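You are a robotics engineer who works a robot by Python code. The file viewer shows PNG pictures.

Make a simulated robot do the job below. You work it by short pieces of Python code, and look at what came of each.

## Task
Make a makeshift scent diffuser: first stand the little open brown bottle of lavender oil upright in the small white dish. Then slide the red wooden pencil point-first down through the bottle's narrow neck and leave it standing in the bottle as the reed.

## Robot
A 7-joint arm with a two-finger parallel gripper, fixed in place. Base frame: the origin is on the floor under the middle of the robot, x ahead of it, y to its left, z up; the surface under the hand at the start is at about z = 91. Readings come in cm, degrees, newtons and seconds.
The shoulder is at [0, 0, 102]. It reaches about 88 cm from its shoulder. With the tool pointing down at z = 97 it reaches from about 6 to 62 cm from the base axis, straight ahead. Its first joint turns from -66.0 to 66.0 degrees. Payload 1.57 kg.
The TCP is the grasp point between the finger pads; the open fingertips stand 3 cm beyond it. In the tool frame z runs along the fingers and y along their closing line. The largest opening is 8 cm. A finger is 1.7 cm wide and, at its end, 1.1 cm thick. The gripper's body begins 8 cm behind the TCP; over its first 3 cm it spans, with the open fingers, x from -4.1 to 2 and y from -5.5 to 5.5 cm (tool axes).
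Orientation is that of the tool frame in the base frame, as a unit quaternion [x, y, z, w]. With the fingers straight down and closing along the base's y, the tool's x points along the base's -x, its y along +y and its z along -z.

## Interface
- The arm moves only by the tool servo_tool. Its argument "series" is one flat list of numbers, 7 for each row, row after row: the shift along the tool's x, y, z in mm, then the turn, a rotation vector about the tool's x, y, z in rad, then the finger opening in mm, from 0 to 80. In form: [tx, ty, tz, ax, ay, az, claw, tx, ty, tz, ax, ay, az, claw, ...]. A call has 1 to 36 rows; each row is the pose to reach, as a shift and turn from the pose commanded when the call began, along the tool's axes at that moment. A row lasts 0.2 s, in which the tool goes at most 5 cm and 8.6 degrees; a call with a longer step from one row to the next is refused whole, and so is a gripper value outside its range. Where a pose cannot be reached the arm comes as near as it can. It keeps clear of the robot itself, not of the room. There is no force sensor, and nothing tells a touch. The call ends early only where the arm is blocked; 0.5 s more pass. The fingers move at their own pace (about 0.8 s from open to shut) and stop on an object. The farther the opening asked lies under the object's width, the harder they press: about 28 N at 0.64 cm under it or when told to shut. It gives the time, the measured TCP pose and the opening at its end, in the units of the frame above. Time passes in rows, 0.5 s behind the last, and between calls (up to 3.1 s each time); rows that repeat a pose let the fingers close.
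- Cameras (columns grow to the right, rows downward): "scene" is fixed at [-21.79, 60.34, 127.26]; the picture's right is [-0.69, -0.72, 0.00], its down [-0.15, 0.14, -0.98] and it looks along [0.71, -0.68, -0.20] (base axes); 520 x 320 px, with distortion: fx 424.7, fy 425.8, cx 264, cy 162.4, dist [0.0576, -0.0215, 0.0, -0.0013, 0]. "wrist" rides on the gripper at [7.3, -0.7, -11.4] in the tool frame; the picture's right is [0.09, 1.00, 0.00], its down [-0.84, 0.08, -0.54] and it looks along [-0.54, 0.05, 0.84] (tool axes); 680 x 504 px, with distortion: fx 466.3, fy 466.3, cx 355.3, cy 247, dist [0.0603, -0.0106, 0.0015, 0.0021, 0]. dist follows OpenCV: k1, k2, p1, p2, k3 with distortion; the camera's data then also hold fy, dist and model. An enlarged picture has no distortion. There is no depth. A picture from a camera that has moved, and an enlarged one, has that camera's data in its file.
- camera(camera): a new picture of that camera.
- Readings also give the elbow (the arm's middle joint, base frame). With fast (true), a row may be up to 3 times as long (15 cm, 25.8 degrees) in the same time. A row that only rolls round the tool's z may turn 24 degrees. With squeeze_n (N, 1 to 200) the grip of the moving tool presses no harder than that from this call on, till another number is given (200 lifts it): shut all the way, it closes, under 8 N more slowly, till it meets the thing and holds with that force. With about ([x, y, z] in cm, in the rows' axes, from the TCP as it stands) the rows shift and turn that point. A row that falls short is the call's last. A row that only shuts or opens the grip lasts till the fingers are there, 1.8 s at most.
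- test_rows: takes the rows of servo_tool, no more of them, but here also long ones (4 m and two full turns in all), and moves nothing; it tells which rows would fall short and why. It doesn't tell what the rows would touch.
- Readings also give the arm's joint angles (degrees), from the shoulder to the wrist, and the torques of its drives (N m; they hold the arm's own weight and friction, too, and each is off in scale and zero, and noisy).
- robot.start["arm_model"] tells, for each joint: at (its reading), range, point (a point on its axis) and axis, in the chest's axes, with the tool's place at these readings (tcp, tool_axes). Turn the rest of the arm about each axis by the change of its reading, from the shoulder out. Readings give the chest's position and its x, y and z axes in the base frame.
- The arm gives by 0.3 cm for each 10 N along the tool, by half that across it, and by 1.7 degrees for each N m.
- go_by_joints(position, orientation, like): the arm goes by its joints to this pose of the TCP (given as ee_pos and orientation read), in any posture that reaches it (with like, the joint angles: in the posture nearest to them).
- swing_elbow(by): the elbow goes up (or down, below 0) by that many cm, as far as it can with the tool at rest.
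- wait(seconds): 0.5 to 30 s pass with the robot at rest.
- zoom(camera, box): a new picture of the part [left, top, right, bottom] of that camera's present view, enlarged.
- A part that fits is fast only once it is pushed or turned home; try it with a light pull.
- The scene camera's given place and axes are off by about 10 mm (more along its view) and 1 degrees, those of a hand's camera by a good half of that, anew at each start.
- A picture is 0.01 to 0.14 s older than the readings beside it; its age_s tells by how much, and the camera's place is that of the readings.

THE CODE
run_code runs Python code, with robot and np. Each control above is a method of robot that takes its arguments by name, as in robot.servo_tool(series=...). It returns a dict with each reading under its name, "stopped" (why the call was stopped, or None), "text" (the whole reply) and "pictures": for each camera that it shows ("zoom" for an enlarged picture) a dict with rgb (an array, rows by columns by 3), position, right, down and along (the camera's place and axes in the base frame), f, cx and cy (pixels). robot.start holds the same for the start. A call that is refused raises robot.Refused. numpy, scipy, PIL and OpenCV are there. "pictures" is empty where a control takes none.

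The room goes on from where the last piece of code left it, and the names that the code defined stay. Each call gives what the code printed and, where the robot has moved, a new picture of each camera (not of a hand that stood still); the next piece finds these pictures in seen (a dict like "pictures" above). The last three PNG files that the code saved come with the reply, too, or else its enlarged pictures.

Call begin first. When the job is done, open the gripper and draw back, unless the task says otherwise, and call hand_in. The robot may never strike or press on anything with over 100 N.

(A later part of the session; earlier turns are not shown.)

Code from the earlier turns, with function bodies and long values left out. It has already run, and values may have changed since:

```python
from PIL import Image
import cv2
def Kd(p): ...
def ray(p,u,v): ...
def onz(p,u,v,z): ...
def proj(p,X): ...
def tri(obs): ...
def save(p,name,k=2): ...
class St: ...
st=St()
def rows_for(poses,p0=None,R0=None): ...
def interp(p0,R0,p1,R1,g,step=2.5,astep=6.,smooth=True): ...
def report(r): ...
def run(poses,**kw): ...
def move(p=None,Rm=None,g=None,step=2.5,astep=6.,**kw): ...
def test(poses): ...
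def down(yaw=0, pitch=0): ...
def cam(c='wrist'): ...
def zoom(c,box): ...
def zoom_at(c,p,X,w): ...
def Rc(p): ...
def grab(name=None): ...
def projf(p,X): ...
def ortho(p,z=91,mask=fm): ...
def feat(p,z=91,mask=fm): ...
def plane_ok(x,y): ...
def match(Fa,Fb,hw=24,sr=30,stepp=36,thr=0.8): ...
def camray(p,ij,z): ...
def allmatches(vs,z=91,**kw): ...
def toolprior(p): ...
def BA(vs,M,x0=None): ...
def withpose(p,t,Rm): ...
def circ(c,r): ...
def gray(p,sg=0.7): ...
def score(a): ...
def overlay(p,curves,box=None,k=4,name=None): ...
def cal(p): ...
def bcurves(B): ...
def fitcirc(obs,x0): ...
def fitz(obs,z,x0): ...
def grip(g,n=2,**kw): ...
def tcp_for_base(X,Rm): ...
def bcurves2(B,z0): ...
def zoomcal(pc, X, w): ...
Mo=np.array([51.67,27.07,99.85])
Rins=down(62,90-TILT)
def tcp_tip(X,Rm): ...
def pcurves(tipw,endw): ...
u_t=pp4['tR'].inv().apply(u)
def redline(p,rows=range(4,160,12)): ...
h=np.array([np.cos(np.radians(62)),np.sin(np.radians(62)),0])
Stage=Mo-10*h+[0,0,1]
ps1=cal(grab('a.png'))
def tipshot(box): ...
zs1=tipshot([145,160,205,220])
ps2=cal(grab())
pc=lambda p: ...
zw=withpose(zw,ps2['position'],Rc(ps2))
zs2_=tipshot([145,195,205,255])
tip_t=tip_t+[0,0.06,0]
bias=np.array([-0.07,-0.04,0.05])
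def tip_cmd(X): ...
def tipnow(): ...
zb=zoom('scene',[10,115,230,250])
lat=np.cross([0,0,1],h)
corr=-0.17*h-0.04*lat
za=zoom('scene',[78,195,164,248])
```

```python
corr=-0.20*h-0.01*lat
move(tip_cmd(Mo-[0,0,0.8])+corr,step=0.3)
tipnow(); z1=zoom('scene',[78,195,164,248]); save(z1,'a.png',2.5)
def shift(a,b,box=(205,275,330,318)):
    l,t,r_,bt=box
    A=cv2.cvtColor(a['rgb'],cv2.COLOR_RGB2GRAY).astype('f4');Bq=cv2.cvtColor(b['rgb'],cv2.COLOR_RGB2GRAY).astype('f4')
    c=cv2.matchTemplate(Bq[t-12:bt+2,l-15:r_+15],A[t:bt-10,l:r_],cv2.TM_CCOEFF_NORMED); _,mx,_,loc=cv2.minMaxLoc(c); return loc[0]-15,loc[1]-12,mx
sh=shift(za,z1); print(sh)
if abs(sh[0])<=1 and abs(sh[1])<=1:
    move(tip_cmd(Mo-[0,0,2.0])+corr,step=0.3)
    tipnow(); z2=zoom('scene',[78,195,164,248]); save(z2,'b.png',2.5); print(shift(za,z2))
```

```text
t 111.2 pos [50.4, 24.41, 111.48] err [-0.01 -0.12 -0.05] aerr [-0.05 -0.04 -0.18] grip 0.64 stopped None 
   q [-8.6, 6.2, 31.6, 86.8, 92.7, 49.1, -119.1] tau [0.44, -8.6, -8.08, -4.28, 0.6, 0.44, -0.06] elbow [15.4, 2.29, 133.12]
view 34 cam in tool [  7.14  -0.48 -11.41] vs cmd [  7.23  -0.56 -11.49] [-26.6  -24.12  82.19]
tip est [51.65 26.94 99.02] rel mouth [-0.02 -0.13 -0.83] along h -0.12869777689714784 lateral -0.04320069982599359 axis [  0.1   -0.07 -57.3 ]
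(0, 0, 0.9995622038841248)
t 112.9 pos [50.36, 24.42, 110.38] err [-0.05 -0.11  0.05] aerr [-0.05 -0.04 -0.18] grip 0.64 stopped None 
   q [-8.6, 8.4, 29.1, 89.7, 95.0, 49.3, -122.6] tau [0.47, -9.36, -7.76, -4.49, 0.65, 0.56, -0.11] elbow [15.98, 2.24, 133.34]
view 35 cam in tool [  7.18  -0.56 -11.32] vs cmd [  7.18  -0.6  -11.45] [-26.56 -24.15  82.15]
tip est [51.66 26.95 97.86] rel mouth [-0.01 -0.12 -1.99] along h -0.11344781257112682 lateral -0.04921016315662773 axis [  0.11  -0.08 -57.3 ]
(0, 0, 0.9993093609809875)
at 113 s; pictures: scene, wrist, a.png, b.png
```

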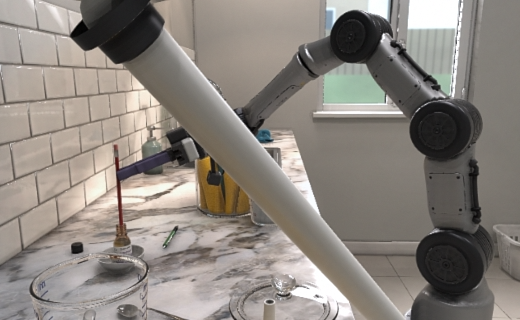

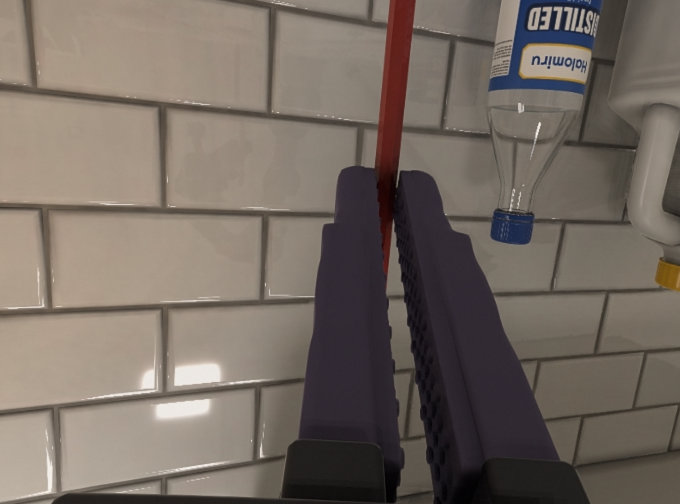

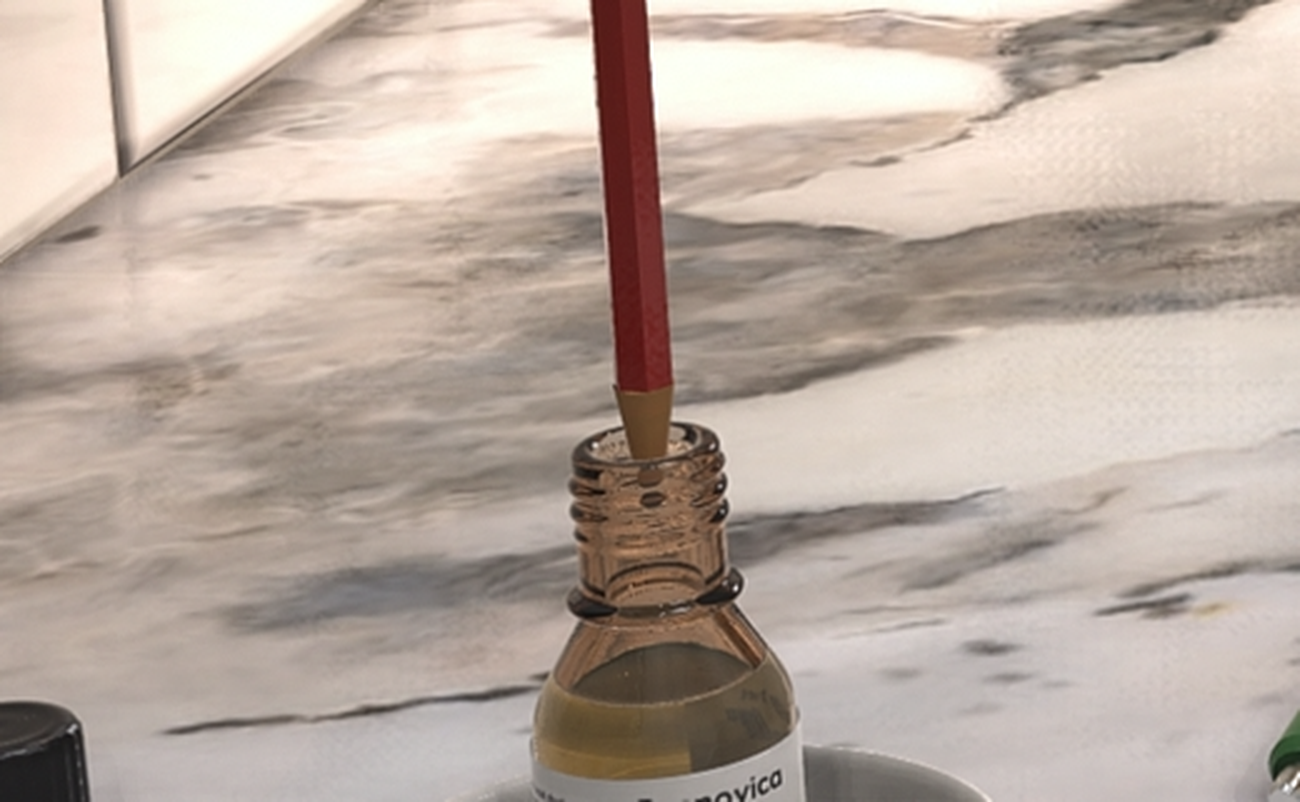

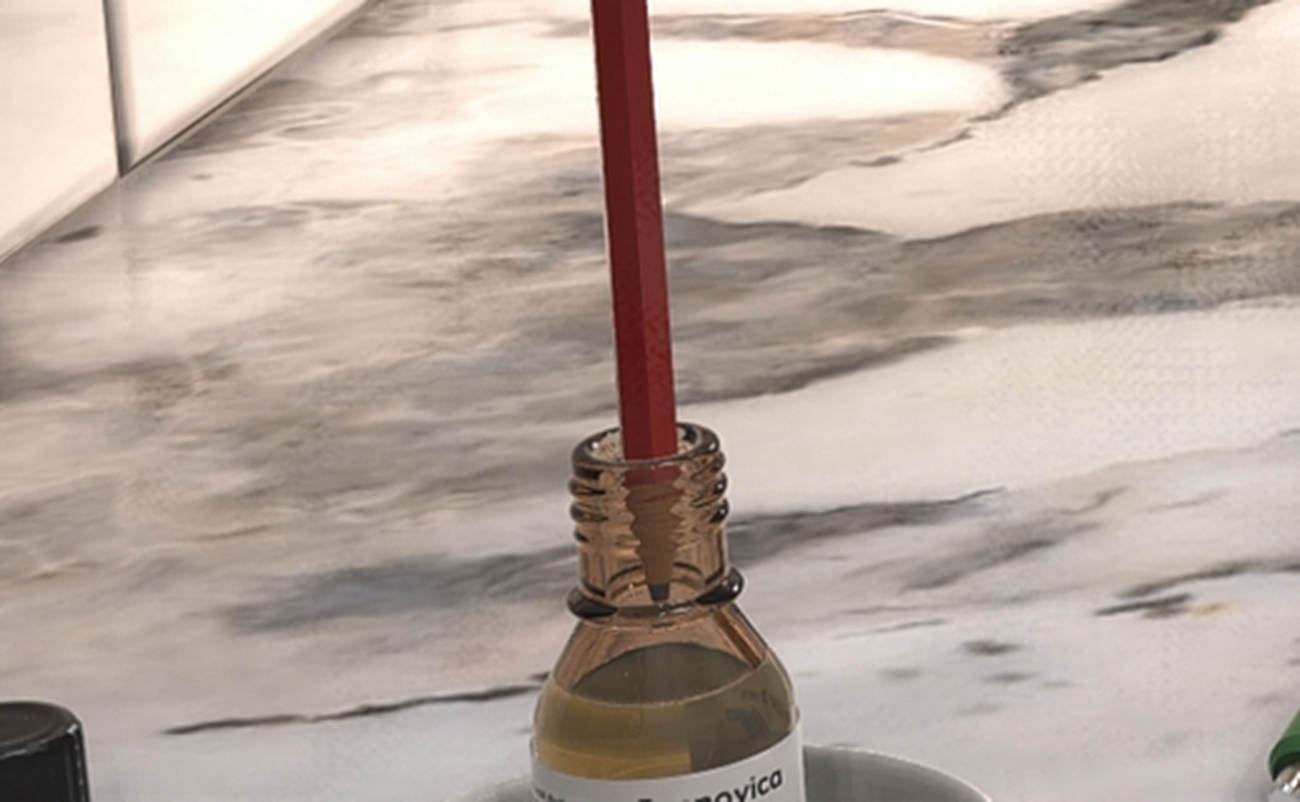

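```python
corr=-0.18*h+0.01*lat
for d in (3.8,5.5,6.9):
    move(tip_cmd(Mo-[0,0,d])+corr,step=0.4)
    pz,_=tipnow(); z2=zoom('scene',[78,195,164,248]); sh=shift(za,z2); print(d,sh)
    if abs(sh[0])>1 or abs(sh[1])>1: break
save(z2,'b.png',2.5)
zw=zoom('wrist',[300,0,500,148]); save(zw,'c.png',1.5)
```

```text
t 114.5 pos [50.31, 24.42, 108.65] err [-0.09 -0.14  0.12] aerr [-0.05 -0.04 -0.18] grip 0.64 stopped None 
   q [-8.6, 8.9, 31.1, 89.7, 97.2, 49.6, -126.0] tau [0.43, -9.09, -8.17, -4.3, 0.58, 0.61, -0.09] elbow [16.88, 2.56, 132.45]
view 36 cam in tool [  7.22  -0.74 -11.31] vs cmd [  7.17  -0.76 -11.49] [-26.54 -24.16  82.19]
tip est [51.68 26.93 96.09] rel mouth [ 0.01 -0.14 -3.76] along h -0.1211679815786172 lateral -0.07289170869498293 axis [  0.1   -0.07 -57.3 ]
3.8 (0, 0, 0.9381052851676941)
t 116.2 pos [50.32, 24.48, 106.83] err [-0.08 -0.08 -0.  ] aerr [-0.05 -0.04 -0.18] grip 0.64 stopped None 
   q [-8.6, 9.6, 33.1, 89.7, 99.3, 50.0, -129.3] tau [0.32, -8.95, -8.02, -4.18, 0.61, 0.67, -0.08] elbow [17.43, 2.82, 131.9]
view 37 cam in tool [  7.16  -0.73 -11.33] vs cmd [  7.2   -0.73 -11.42] [-26.59 -24.3   82.18]
tip est [51.69 26.97 94.35] rel mouth [ 0.02 -0.1  -5.5 ] along h -0.07752170928053187 lateral -0.06177416241271318 axis [  0.12  -0.04 -57.3 ]
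5.5 (0, 0, 0.9332985877990723)
t 117.4 pos [50.34, 24.5, 105.43] err [-0.06 -0.06 -0.  ] aerr [-0.11 -0.   -0.26] grip 0.64 stopped None 
   q [-8.7, 10.2, 34.6, 89.5, 100.9, 50.3, -131.8] tau [0.59, -9.11, -7.95, -4.13, 0.59, 0.69, -0.07] elbow [18.12, 2.82, 130.98]
view 38 cam in tool [  7.06  -0.67 -11.42] vs cmd [  7.09  -0.7  -11.49] [-26.49 -24.23  82.26]
tip est [51.67 26.97 92.97] rel mouth [ 0.   -0.1  -6.88] along h -0.08852338676078716 lateral -0.05172208583140492 axis [  0.1  -0.1 -57.3]
6.9 (0, 0, 0.9152988195419312)
at 117 s; pictures: scene, wrist, b.png, c.png
```

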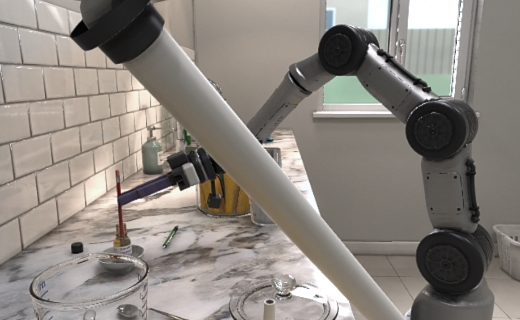

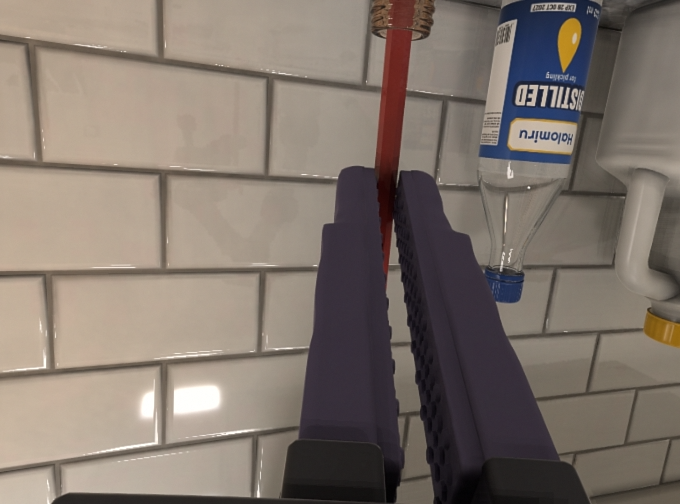

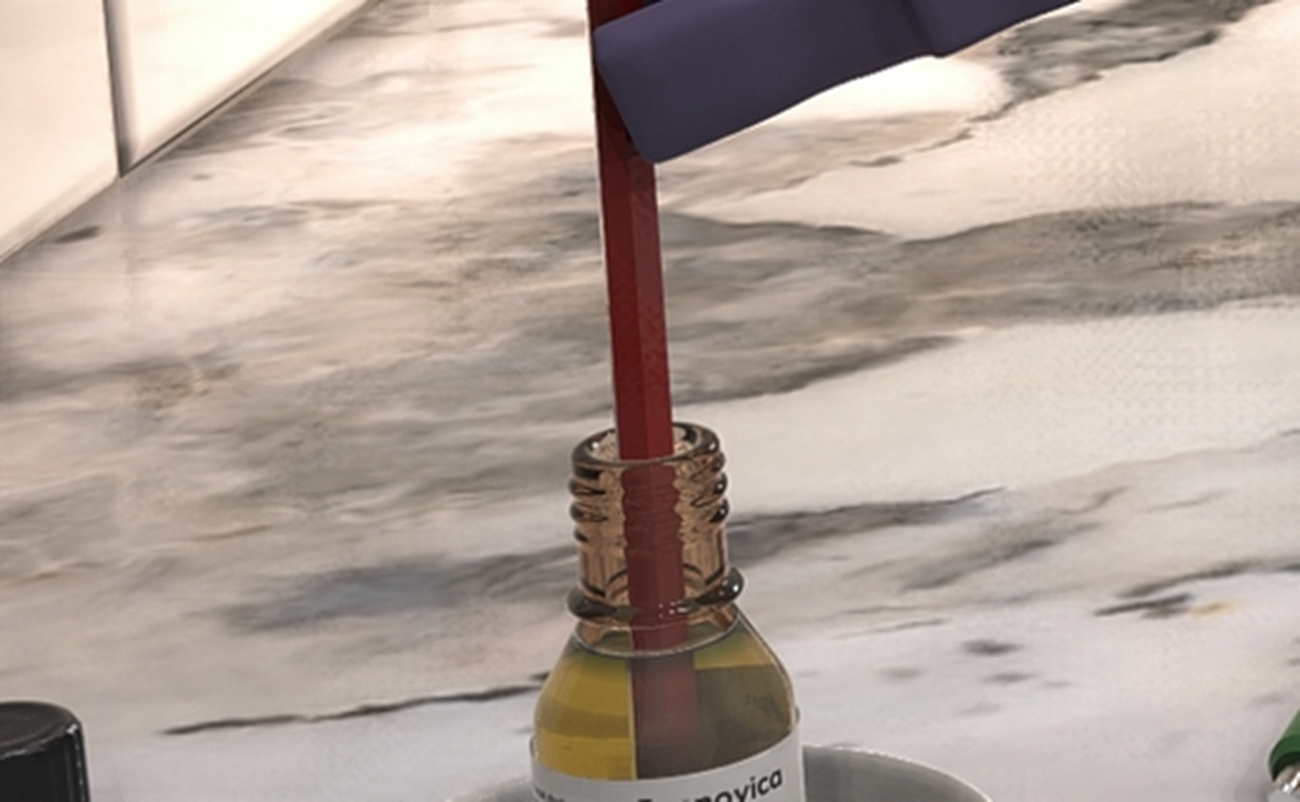

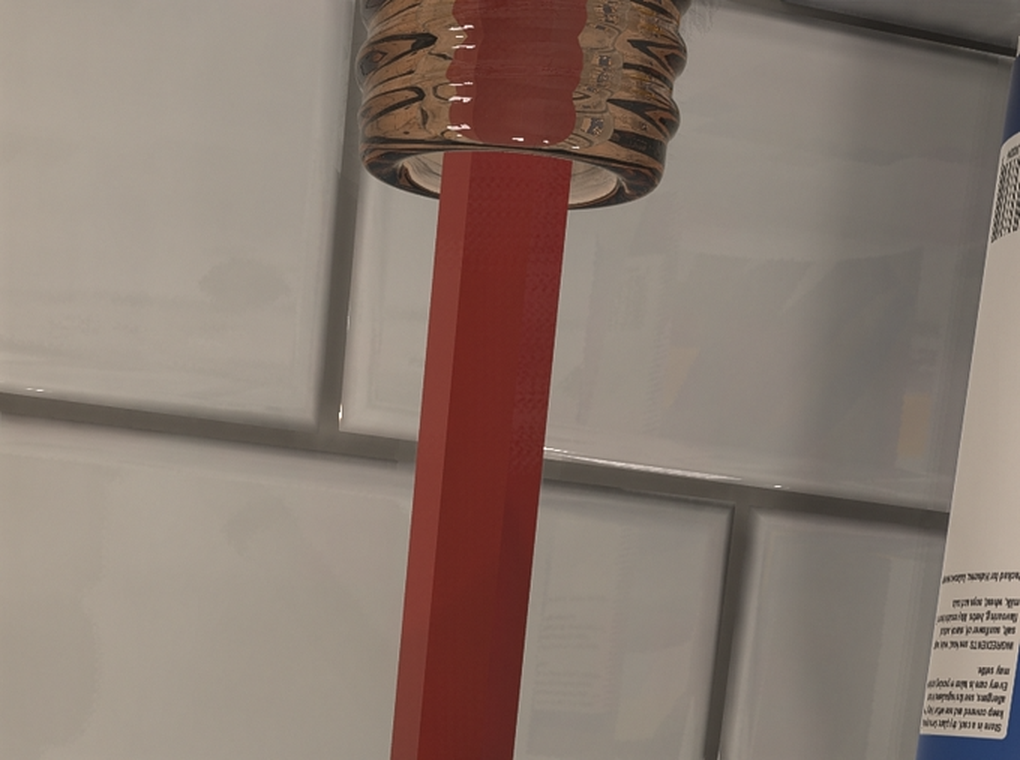

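```python
move(tip_cmd(Mo-[0,0,7.2])+corr,step=0.2)
zr0=zoom('scene',[20,155,220,278]); save(zr0,'a.png',2)
grip(12,3); grip(20,2); grip(50,2)
robot.wait(seconds=1.5)
zr1=zoom('scene',[20,155,220,278]); save(zr1,'b.png',2)
```

```text
t 118.2 pos [50.42, 24.64, 105.06] err [ 0.02  0.08 -0.07] aerr [-0.24  0.03 -0.17] grip 0.64 stopped None 
   q [-8.6, 10.4, 35.0, 89.4, 101.4, 50.4, -132.4] tau [0.65, -8.98, -8.1, -4.04, 0.53, 0.68, -0.07] elbow [18.26, 2.65, 131.3]
t 119.2 pos [50.42, 24.64, 105.05] err [ 0.02  0.08 -0.08] aerr [-0.24  0.03 -0.17] grip 1.15 stopped None 
   q [-8.6, 10.4, 35.0, 89.4, 101.4, 50.4, -132.4] tau [0.39, -9.21, -8.21, -3.89, 0.49, 0.64, -0.03] elbow [18.26, 2.65, 131.3]
t 120.0 pos [50.42, 24.64, 105.05] err [ 0.02  0.08 -0.08] aerr [-0.24  0.03 -0.17] grip 1.95 stopped None 
   q [-8.6, 10.4, 35.0, 89.4, 101.4, 50.4, -132.4] tau [0.3, -9.36, -8.3, -3.9, 0.49, 0.64, -0.06] elbow [18.26, 2.65, 131.3]
t 121.0 pos [50.42, 24.64, 105.05] err [ 0.02  0.08 -0.08] aerr [-0.24  0.03 -0.17] grip 4.97 stopped None 
   q [-8.6, 10.4, 35.0, 89.4, 101.4, 50.4, -132.4] tau [0.47, -9.32, -8.53, -3.94, 0.5, 0.65, -0.05] elbow [18.26, 2.65, 131.3]
at 123 s; pictures: scene, wrist, a.png, b.png
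```

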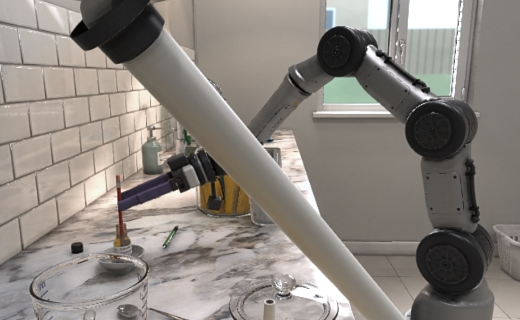

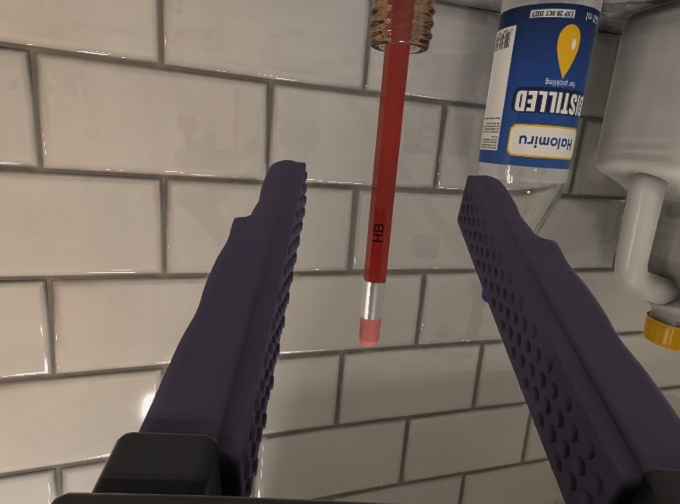

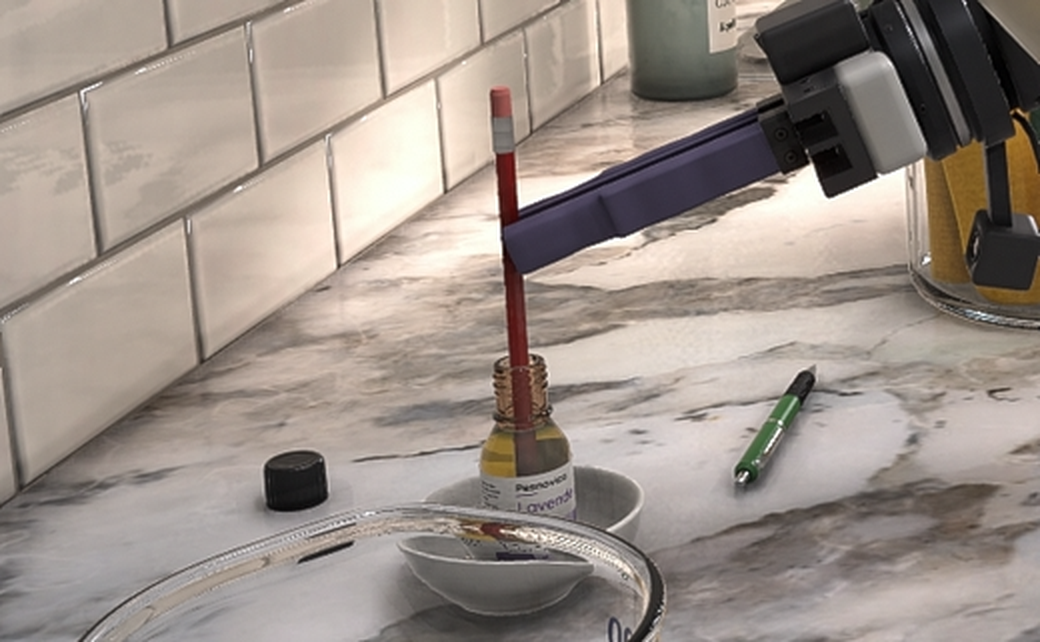

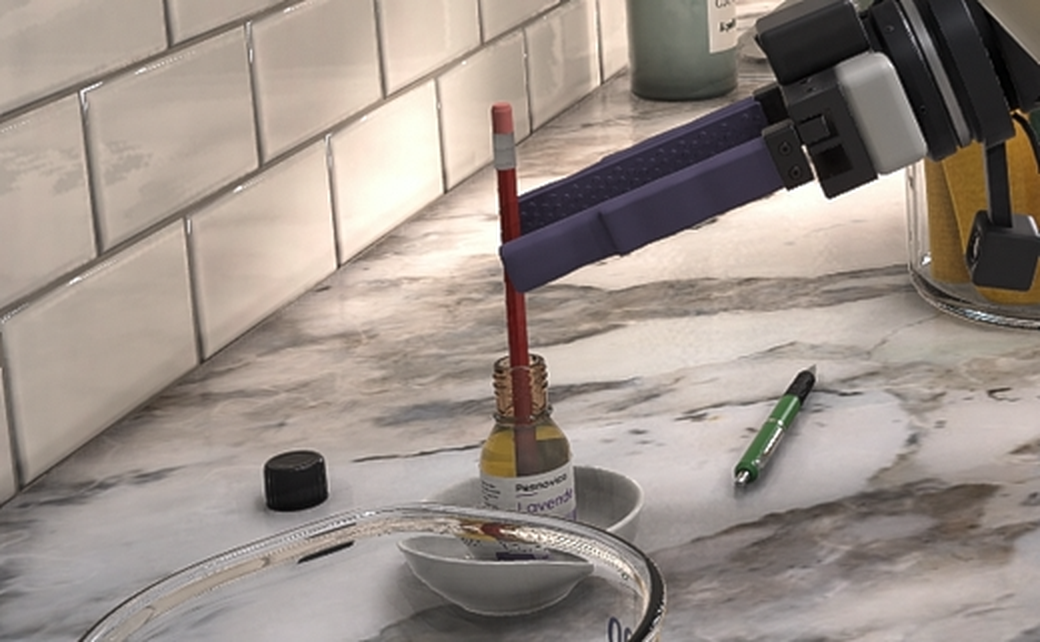

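```python
move(st.p-5*h+[0,0,2],g=70,step=1.0)
move(st.p-5*h+[0,0,8],g=80,step=2)
move([36,14,119],down(40,15),astep=6)
robot.wait(seconds=3)
pf=cal(grab('a.png'))
save(zoom_at('wrist',pf,Mo-[0,0,0],230),'b.png',1.5)
save(zoom('scene',[20,160,220,283]),'c.png',2)
```

```text
t 124.6 pos [48.02, 20.18, 107.2] err [-0.03  0.04  0.07] aerr [-0.11 -0.   -0.26] grip 6.97 stopped None 
   q [-2.7, 4.5, 34.9, 94.6, 96.1, 54.5, -130.6] tau [0.79, -8.46, -7.47, -3.61, 0.49, 0.66, -0.03] elbow [15.35, 0.66, 132.95]
t 126.3 pos [45.55, 15.73, 115.23] err [-0.16  0.    0.1 ] aerr [-0.02  0.02 -0.13] grip 7.97 stopped None 
   q [4.3, -2.3, 28.1, 96.4, 84.2, 59.9, -116.7] tau [0.53, -7.1, -7.34, -4.26, 0.68, 0.43, -0.08] elbow [9.77, -0.67, 135.85]
t 129.4 pos [35.95, 13.84, 119.09] err [-0.05 -0.16  0.09] aerr [ 0.12 -0.13 -0.03] grip 7.97 stopped None 
   q [-18.1, -0.9, 5.3, 88.0, 5.7, 73.6, -22.9] tau [0.3, -5.11, -5.87, -4.69, 0.06, -0.13, -0.01] elbow [4.08, 1.42, 138.66]
view 39 cam in tool [  7.16  -0.42 -11.39] vs cmd [  7.3   -0.49 -11.5 ] [-26.63 -24.19  82.22]
at 132 s; pictures: scene, wrist, a.png, b.png, c.png
```

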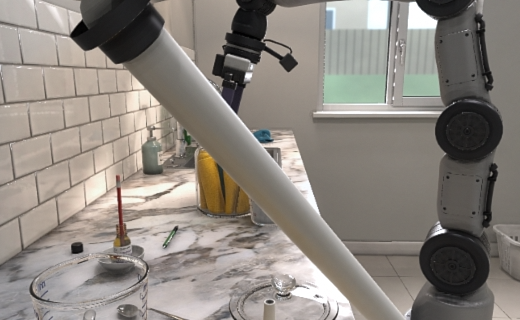

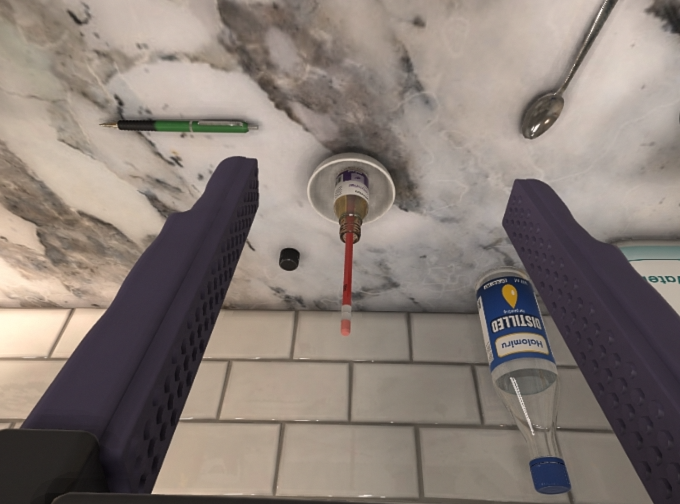

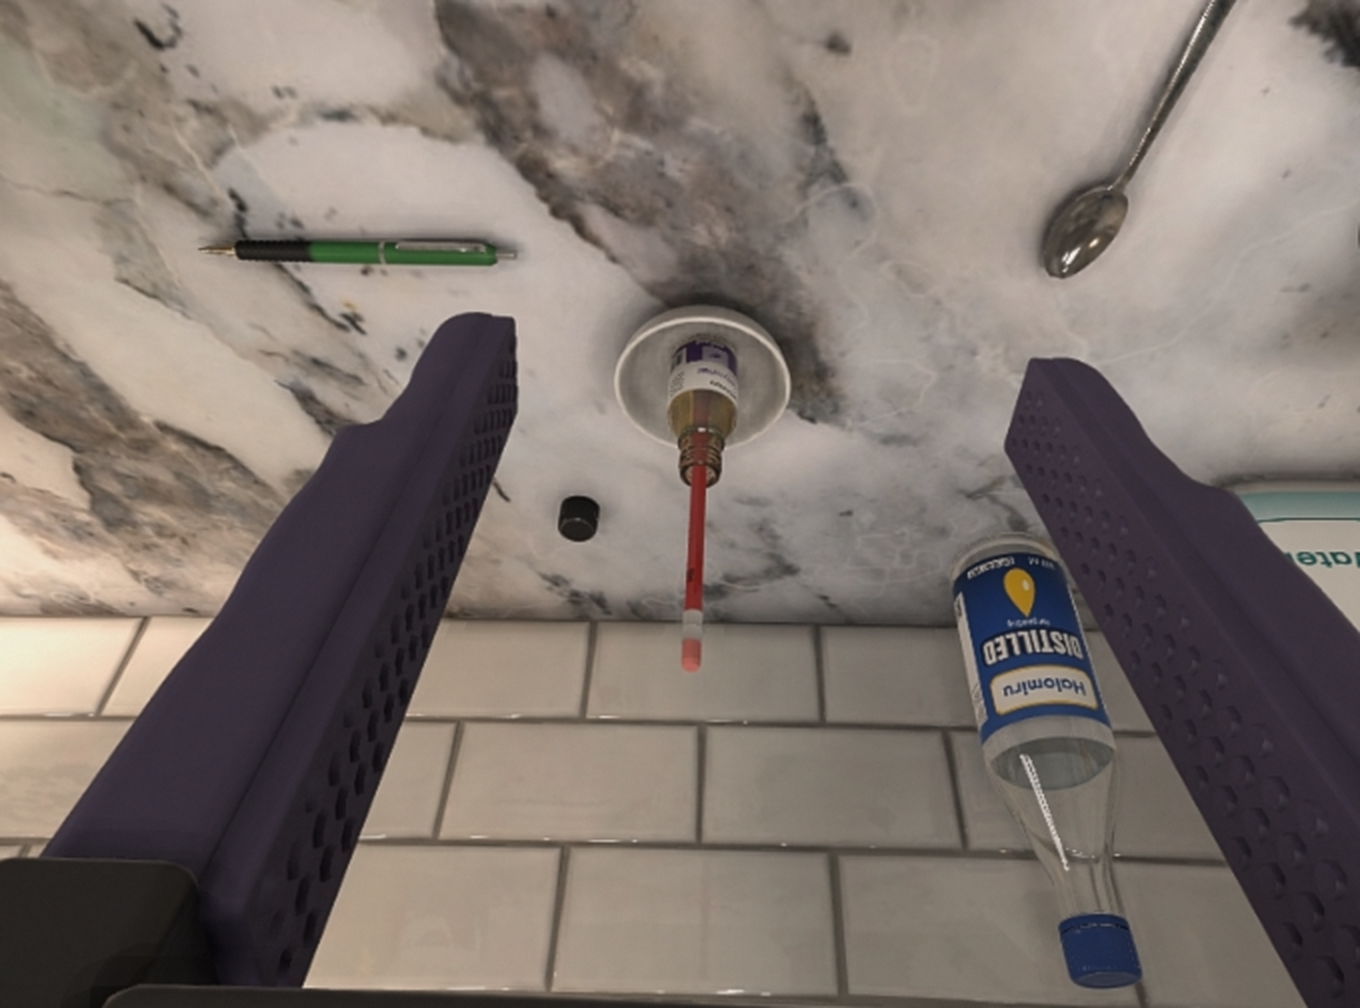

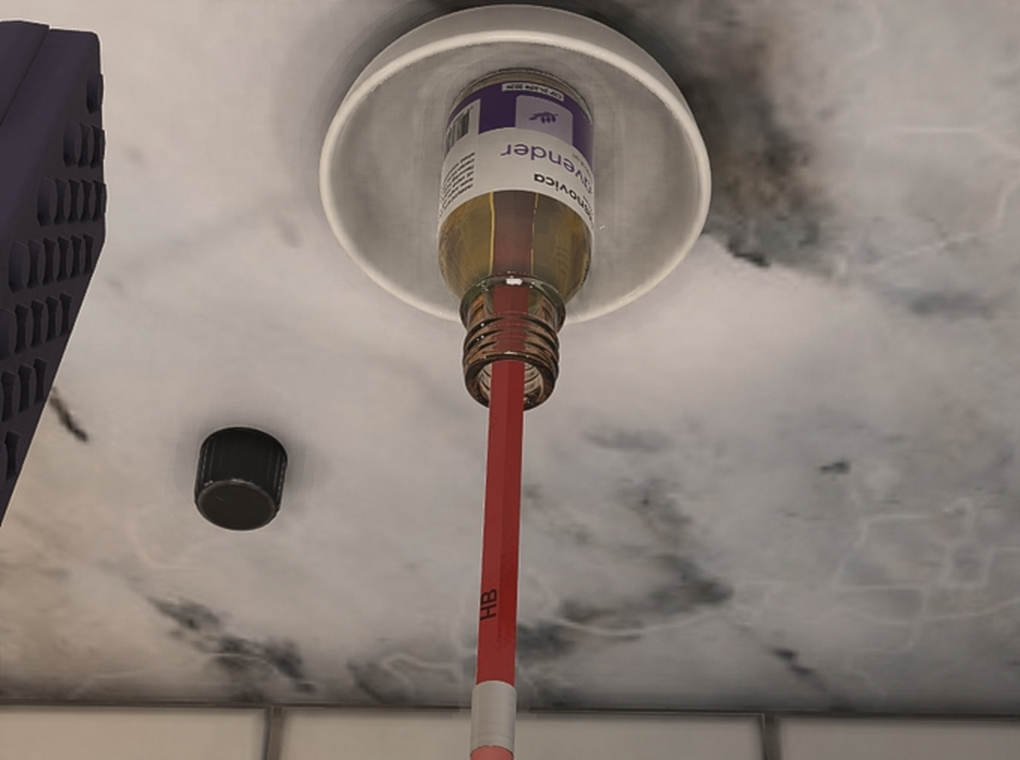

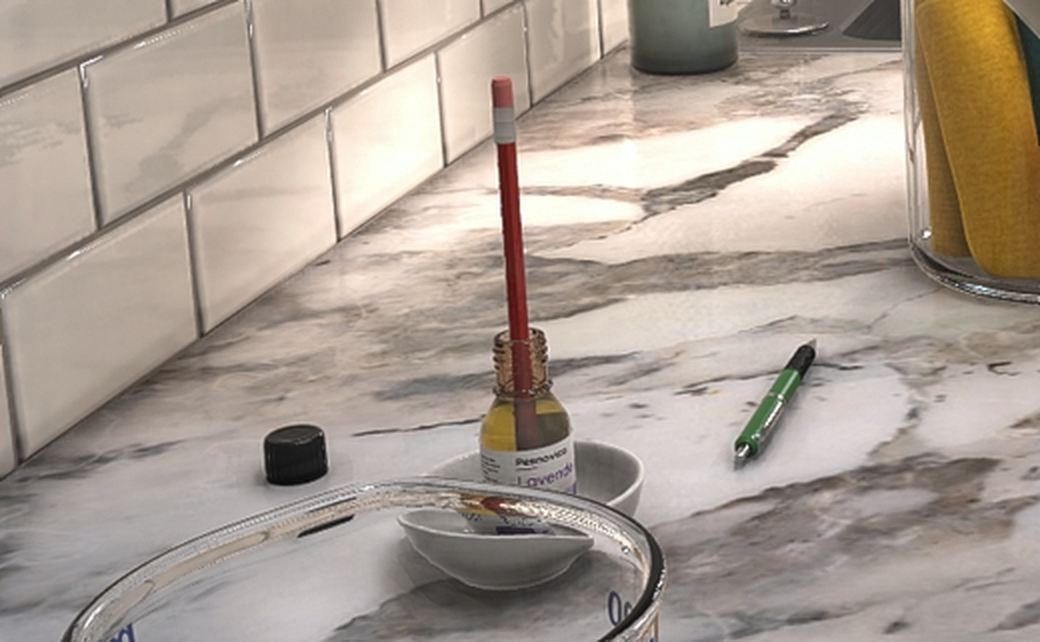

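Request:
hand_in()

```text
Handed in.
```

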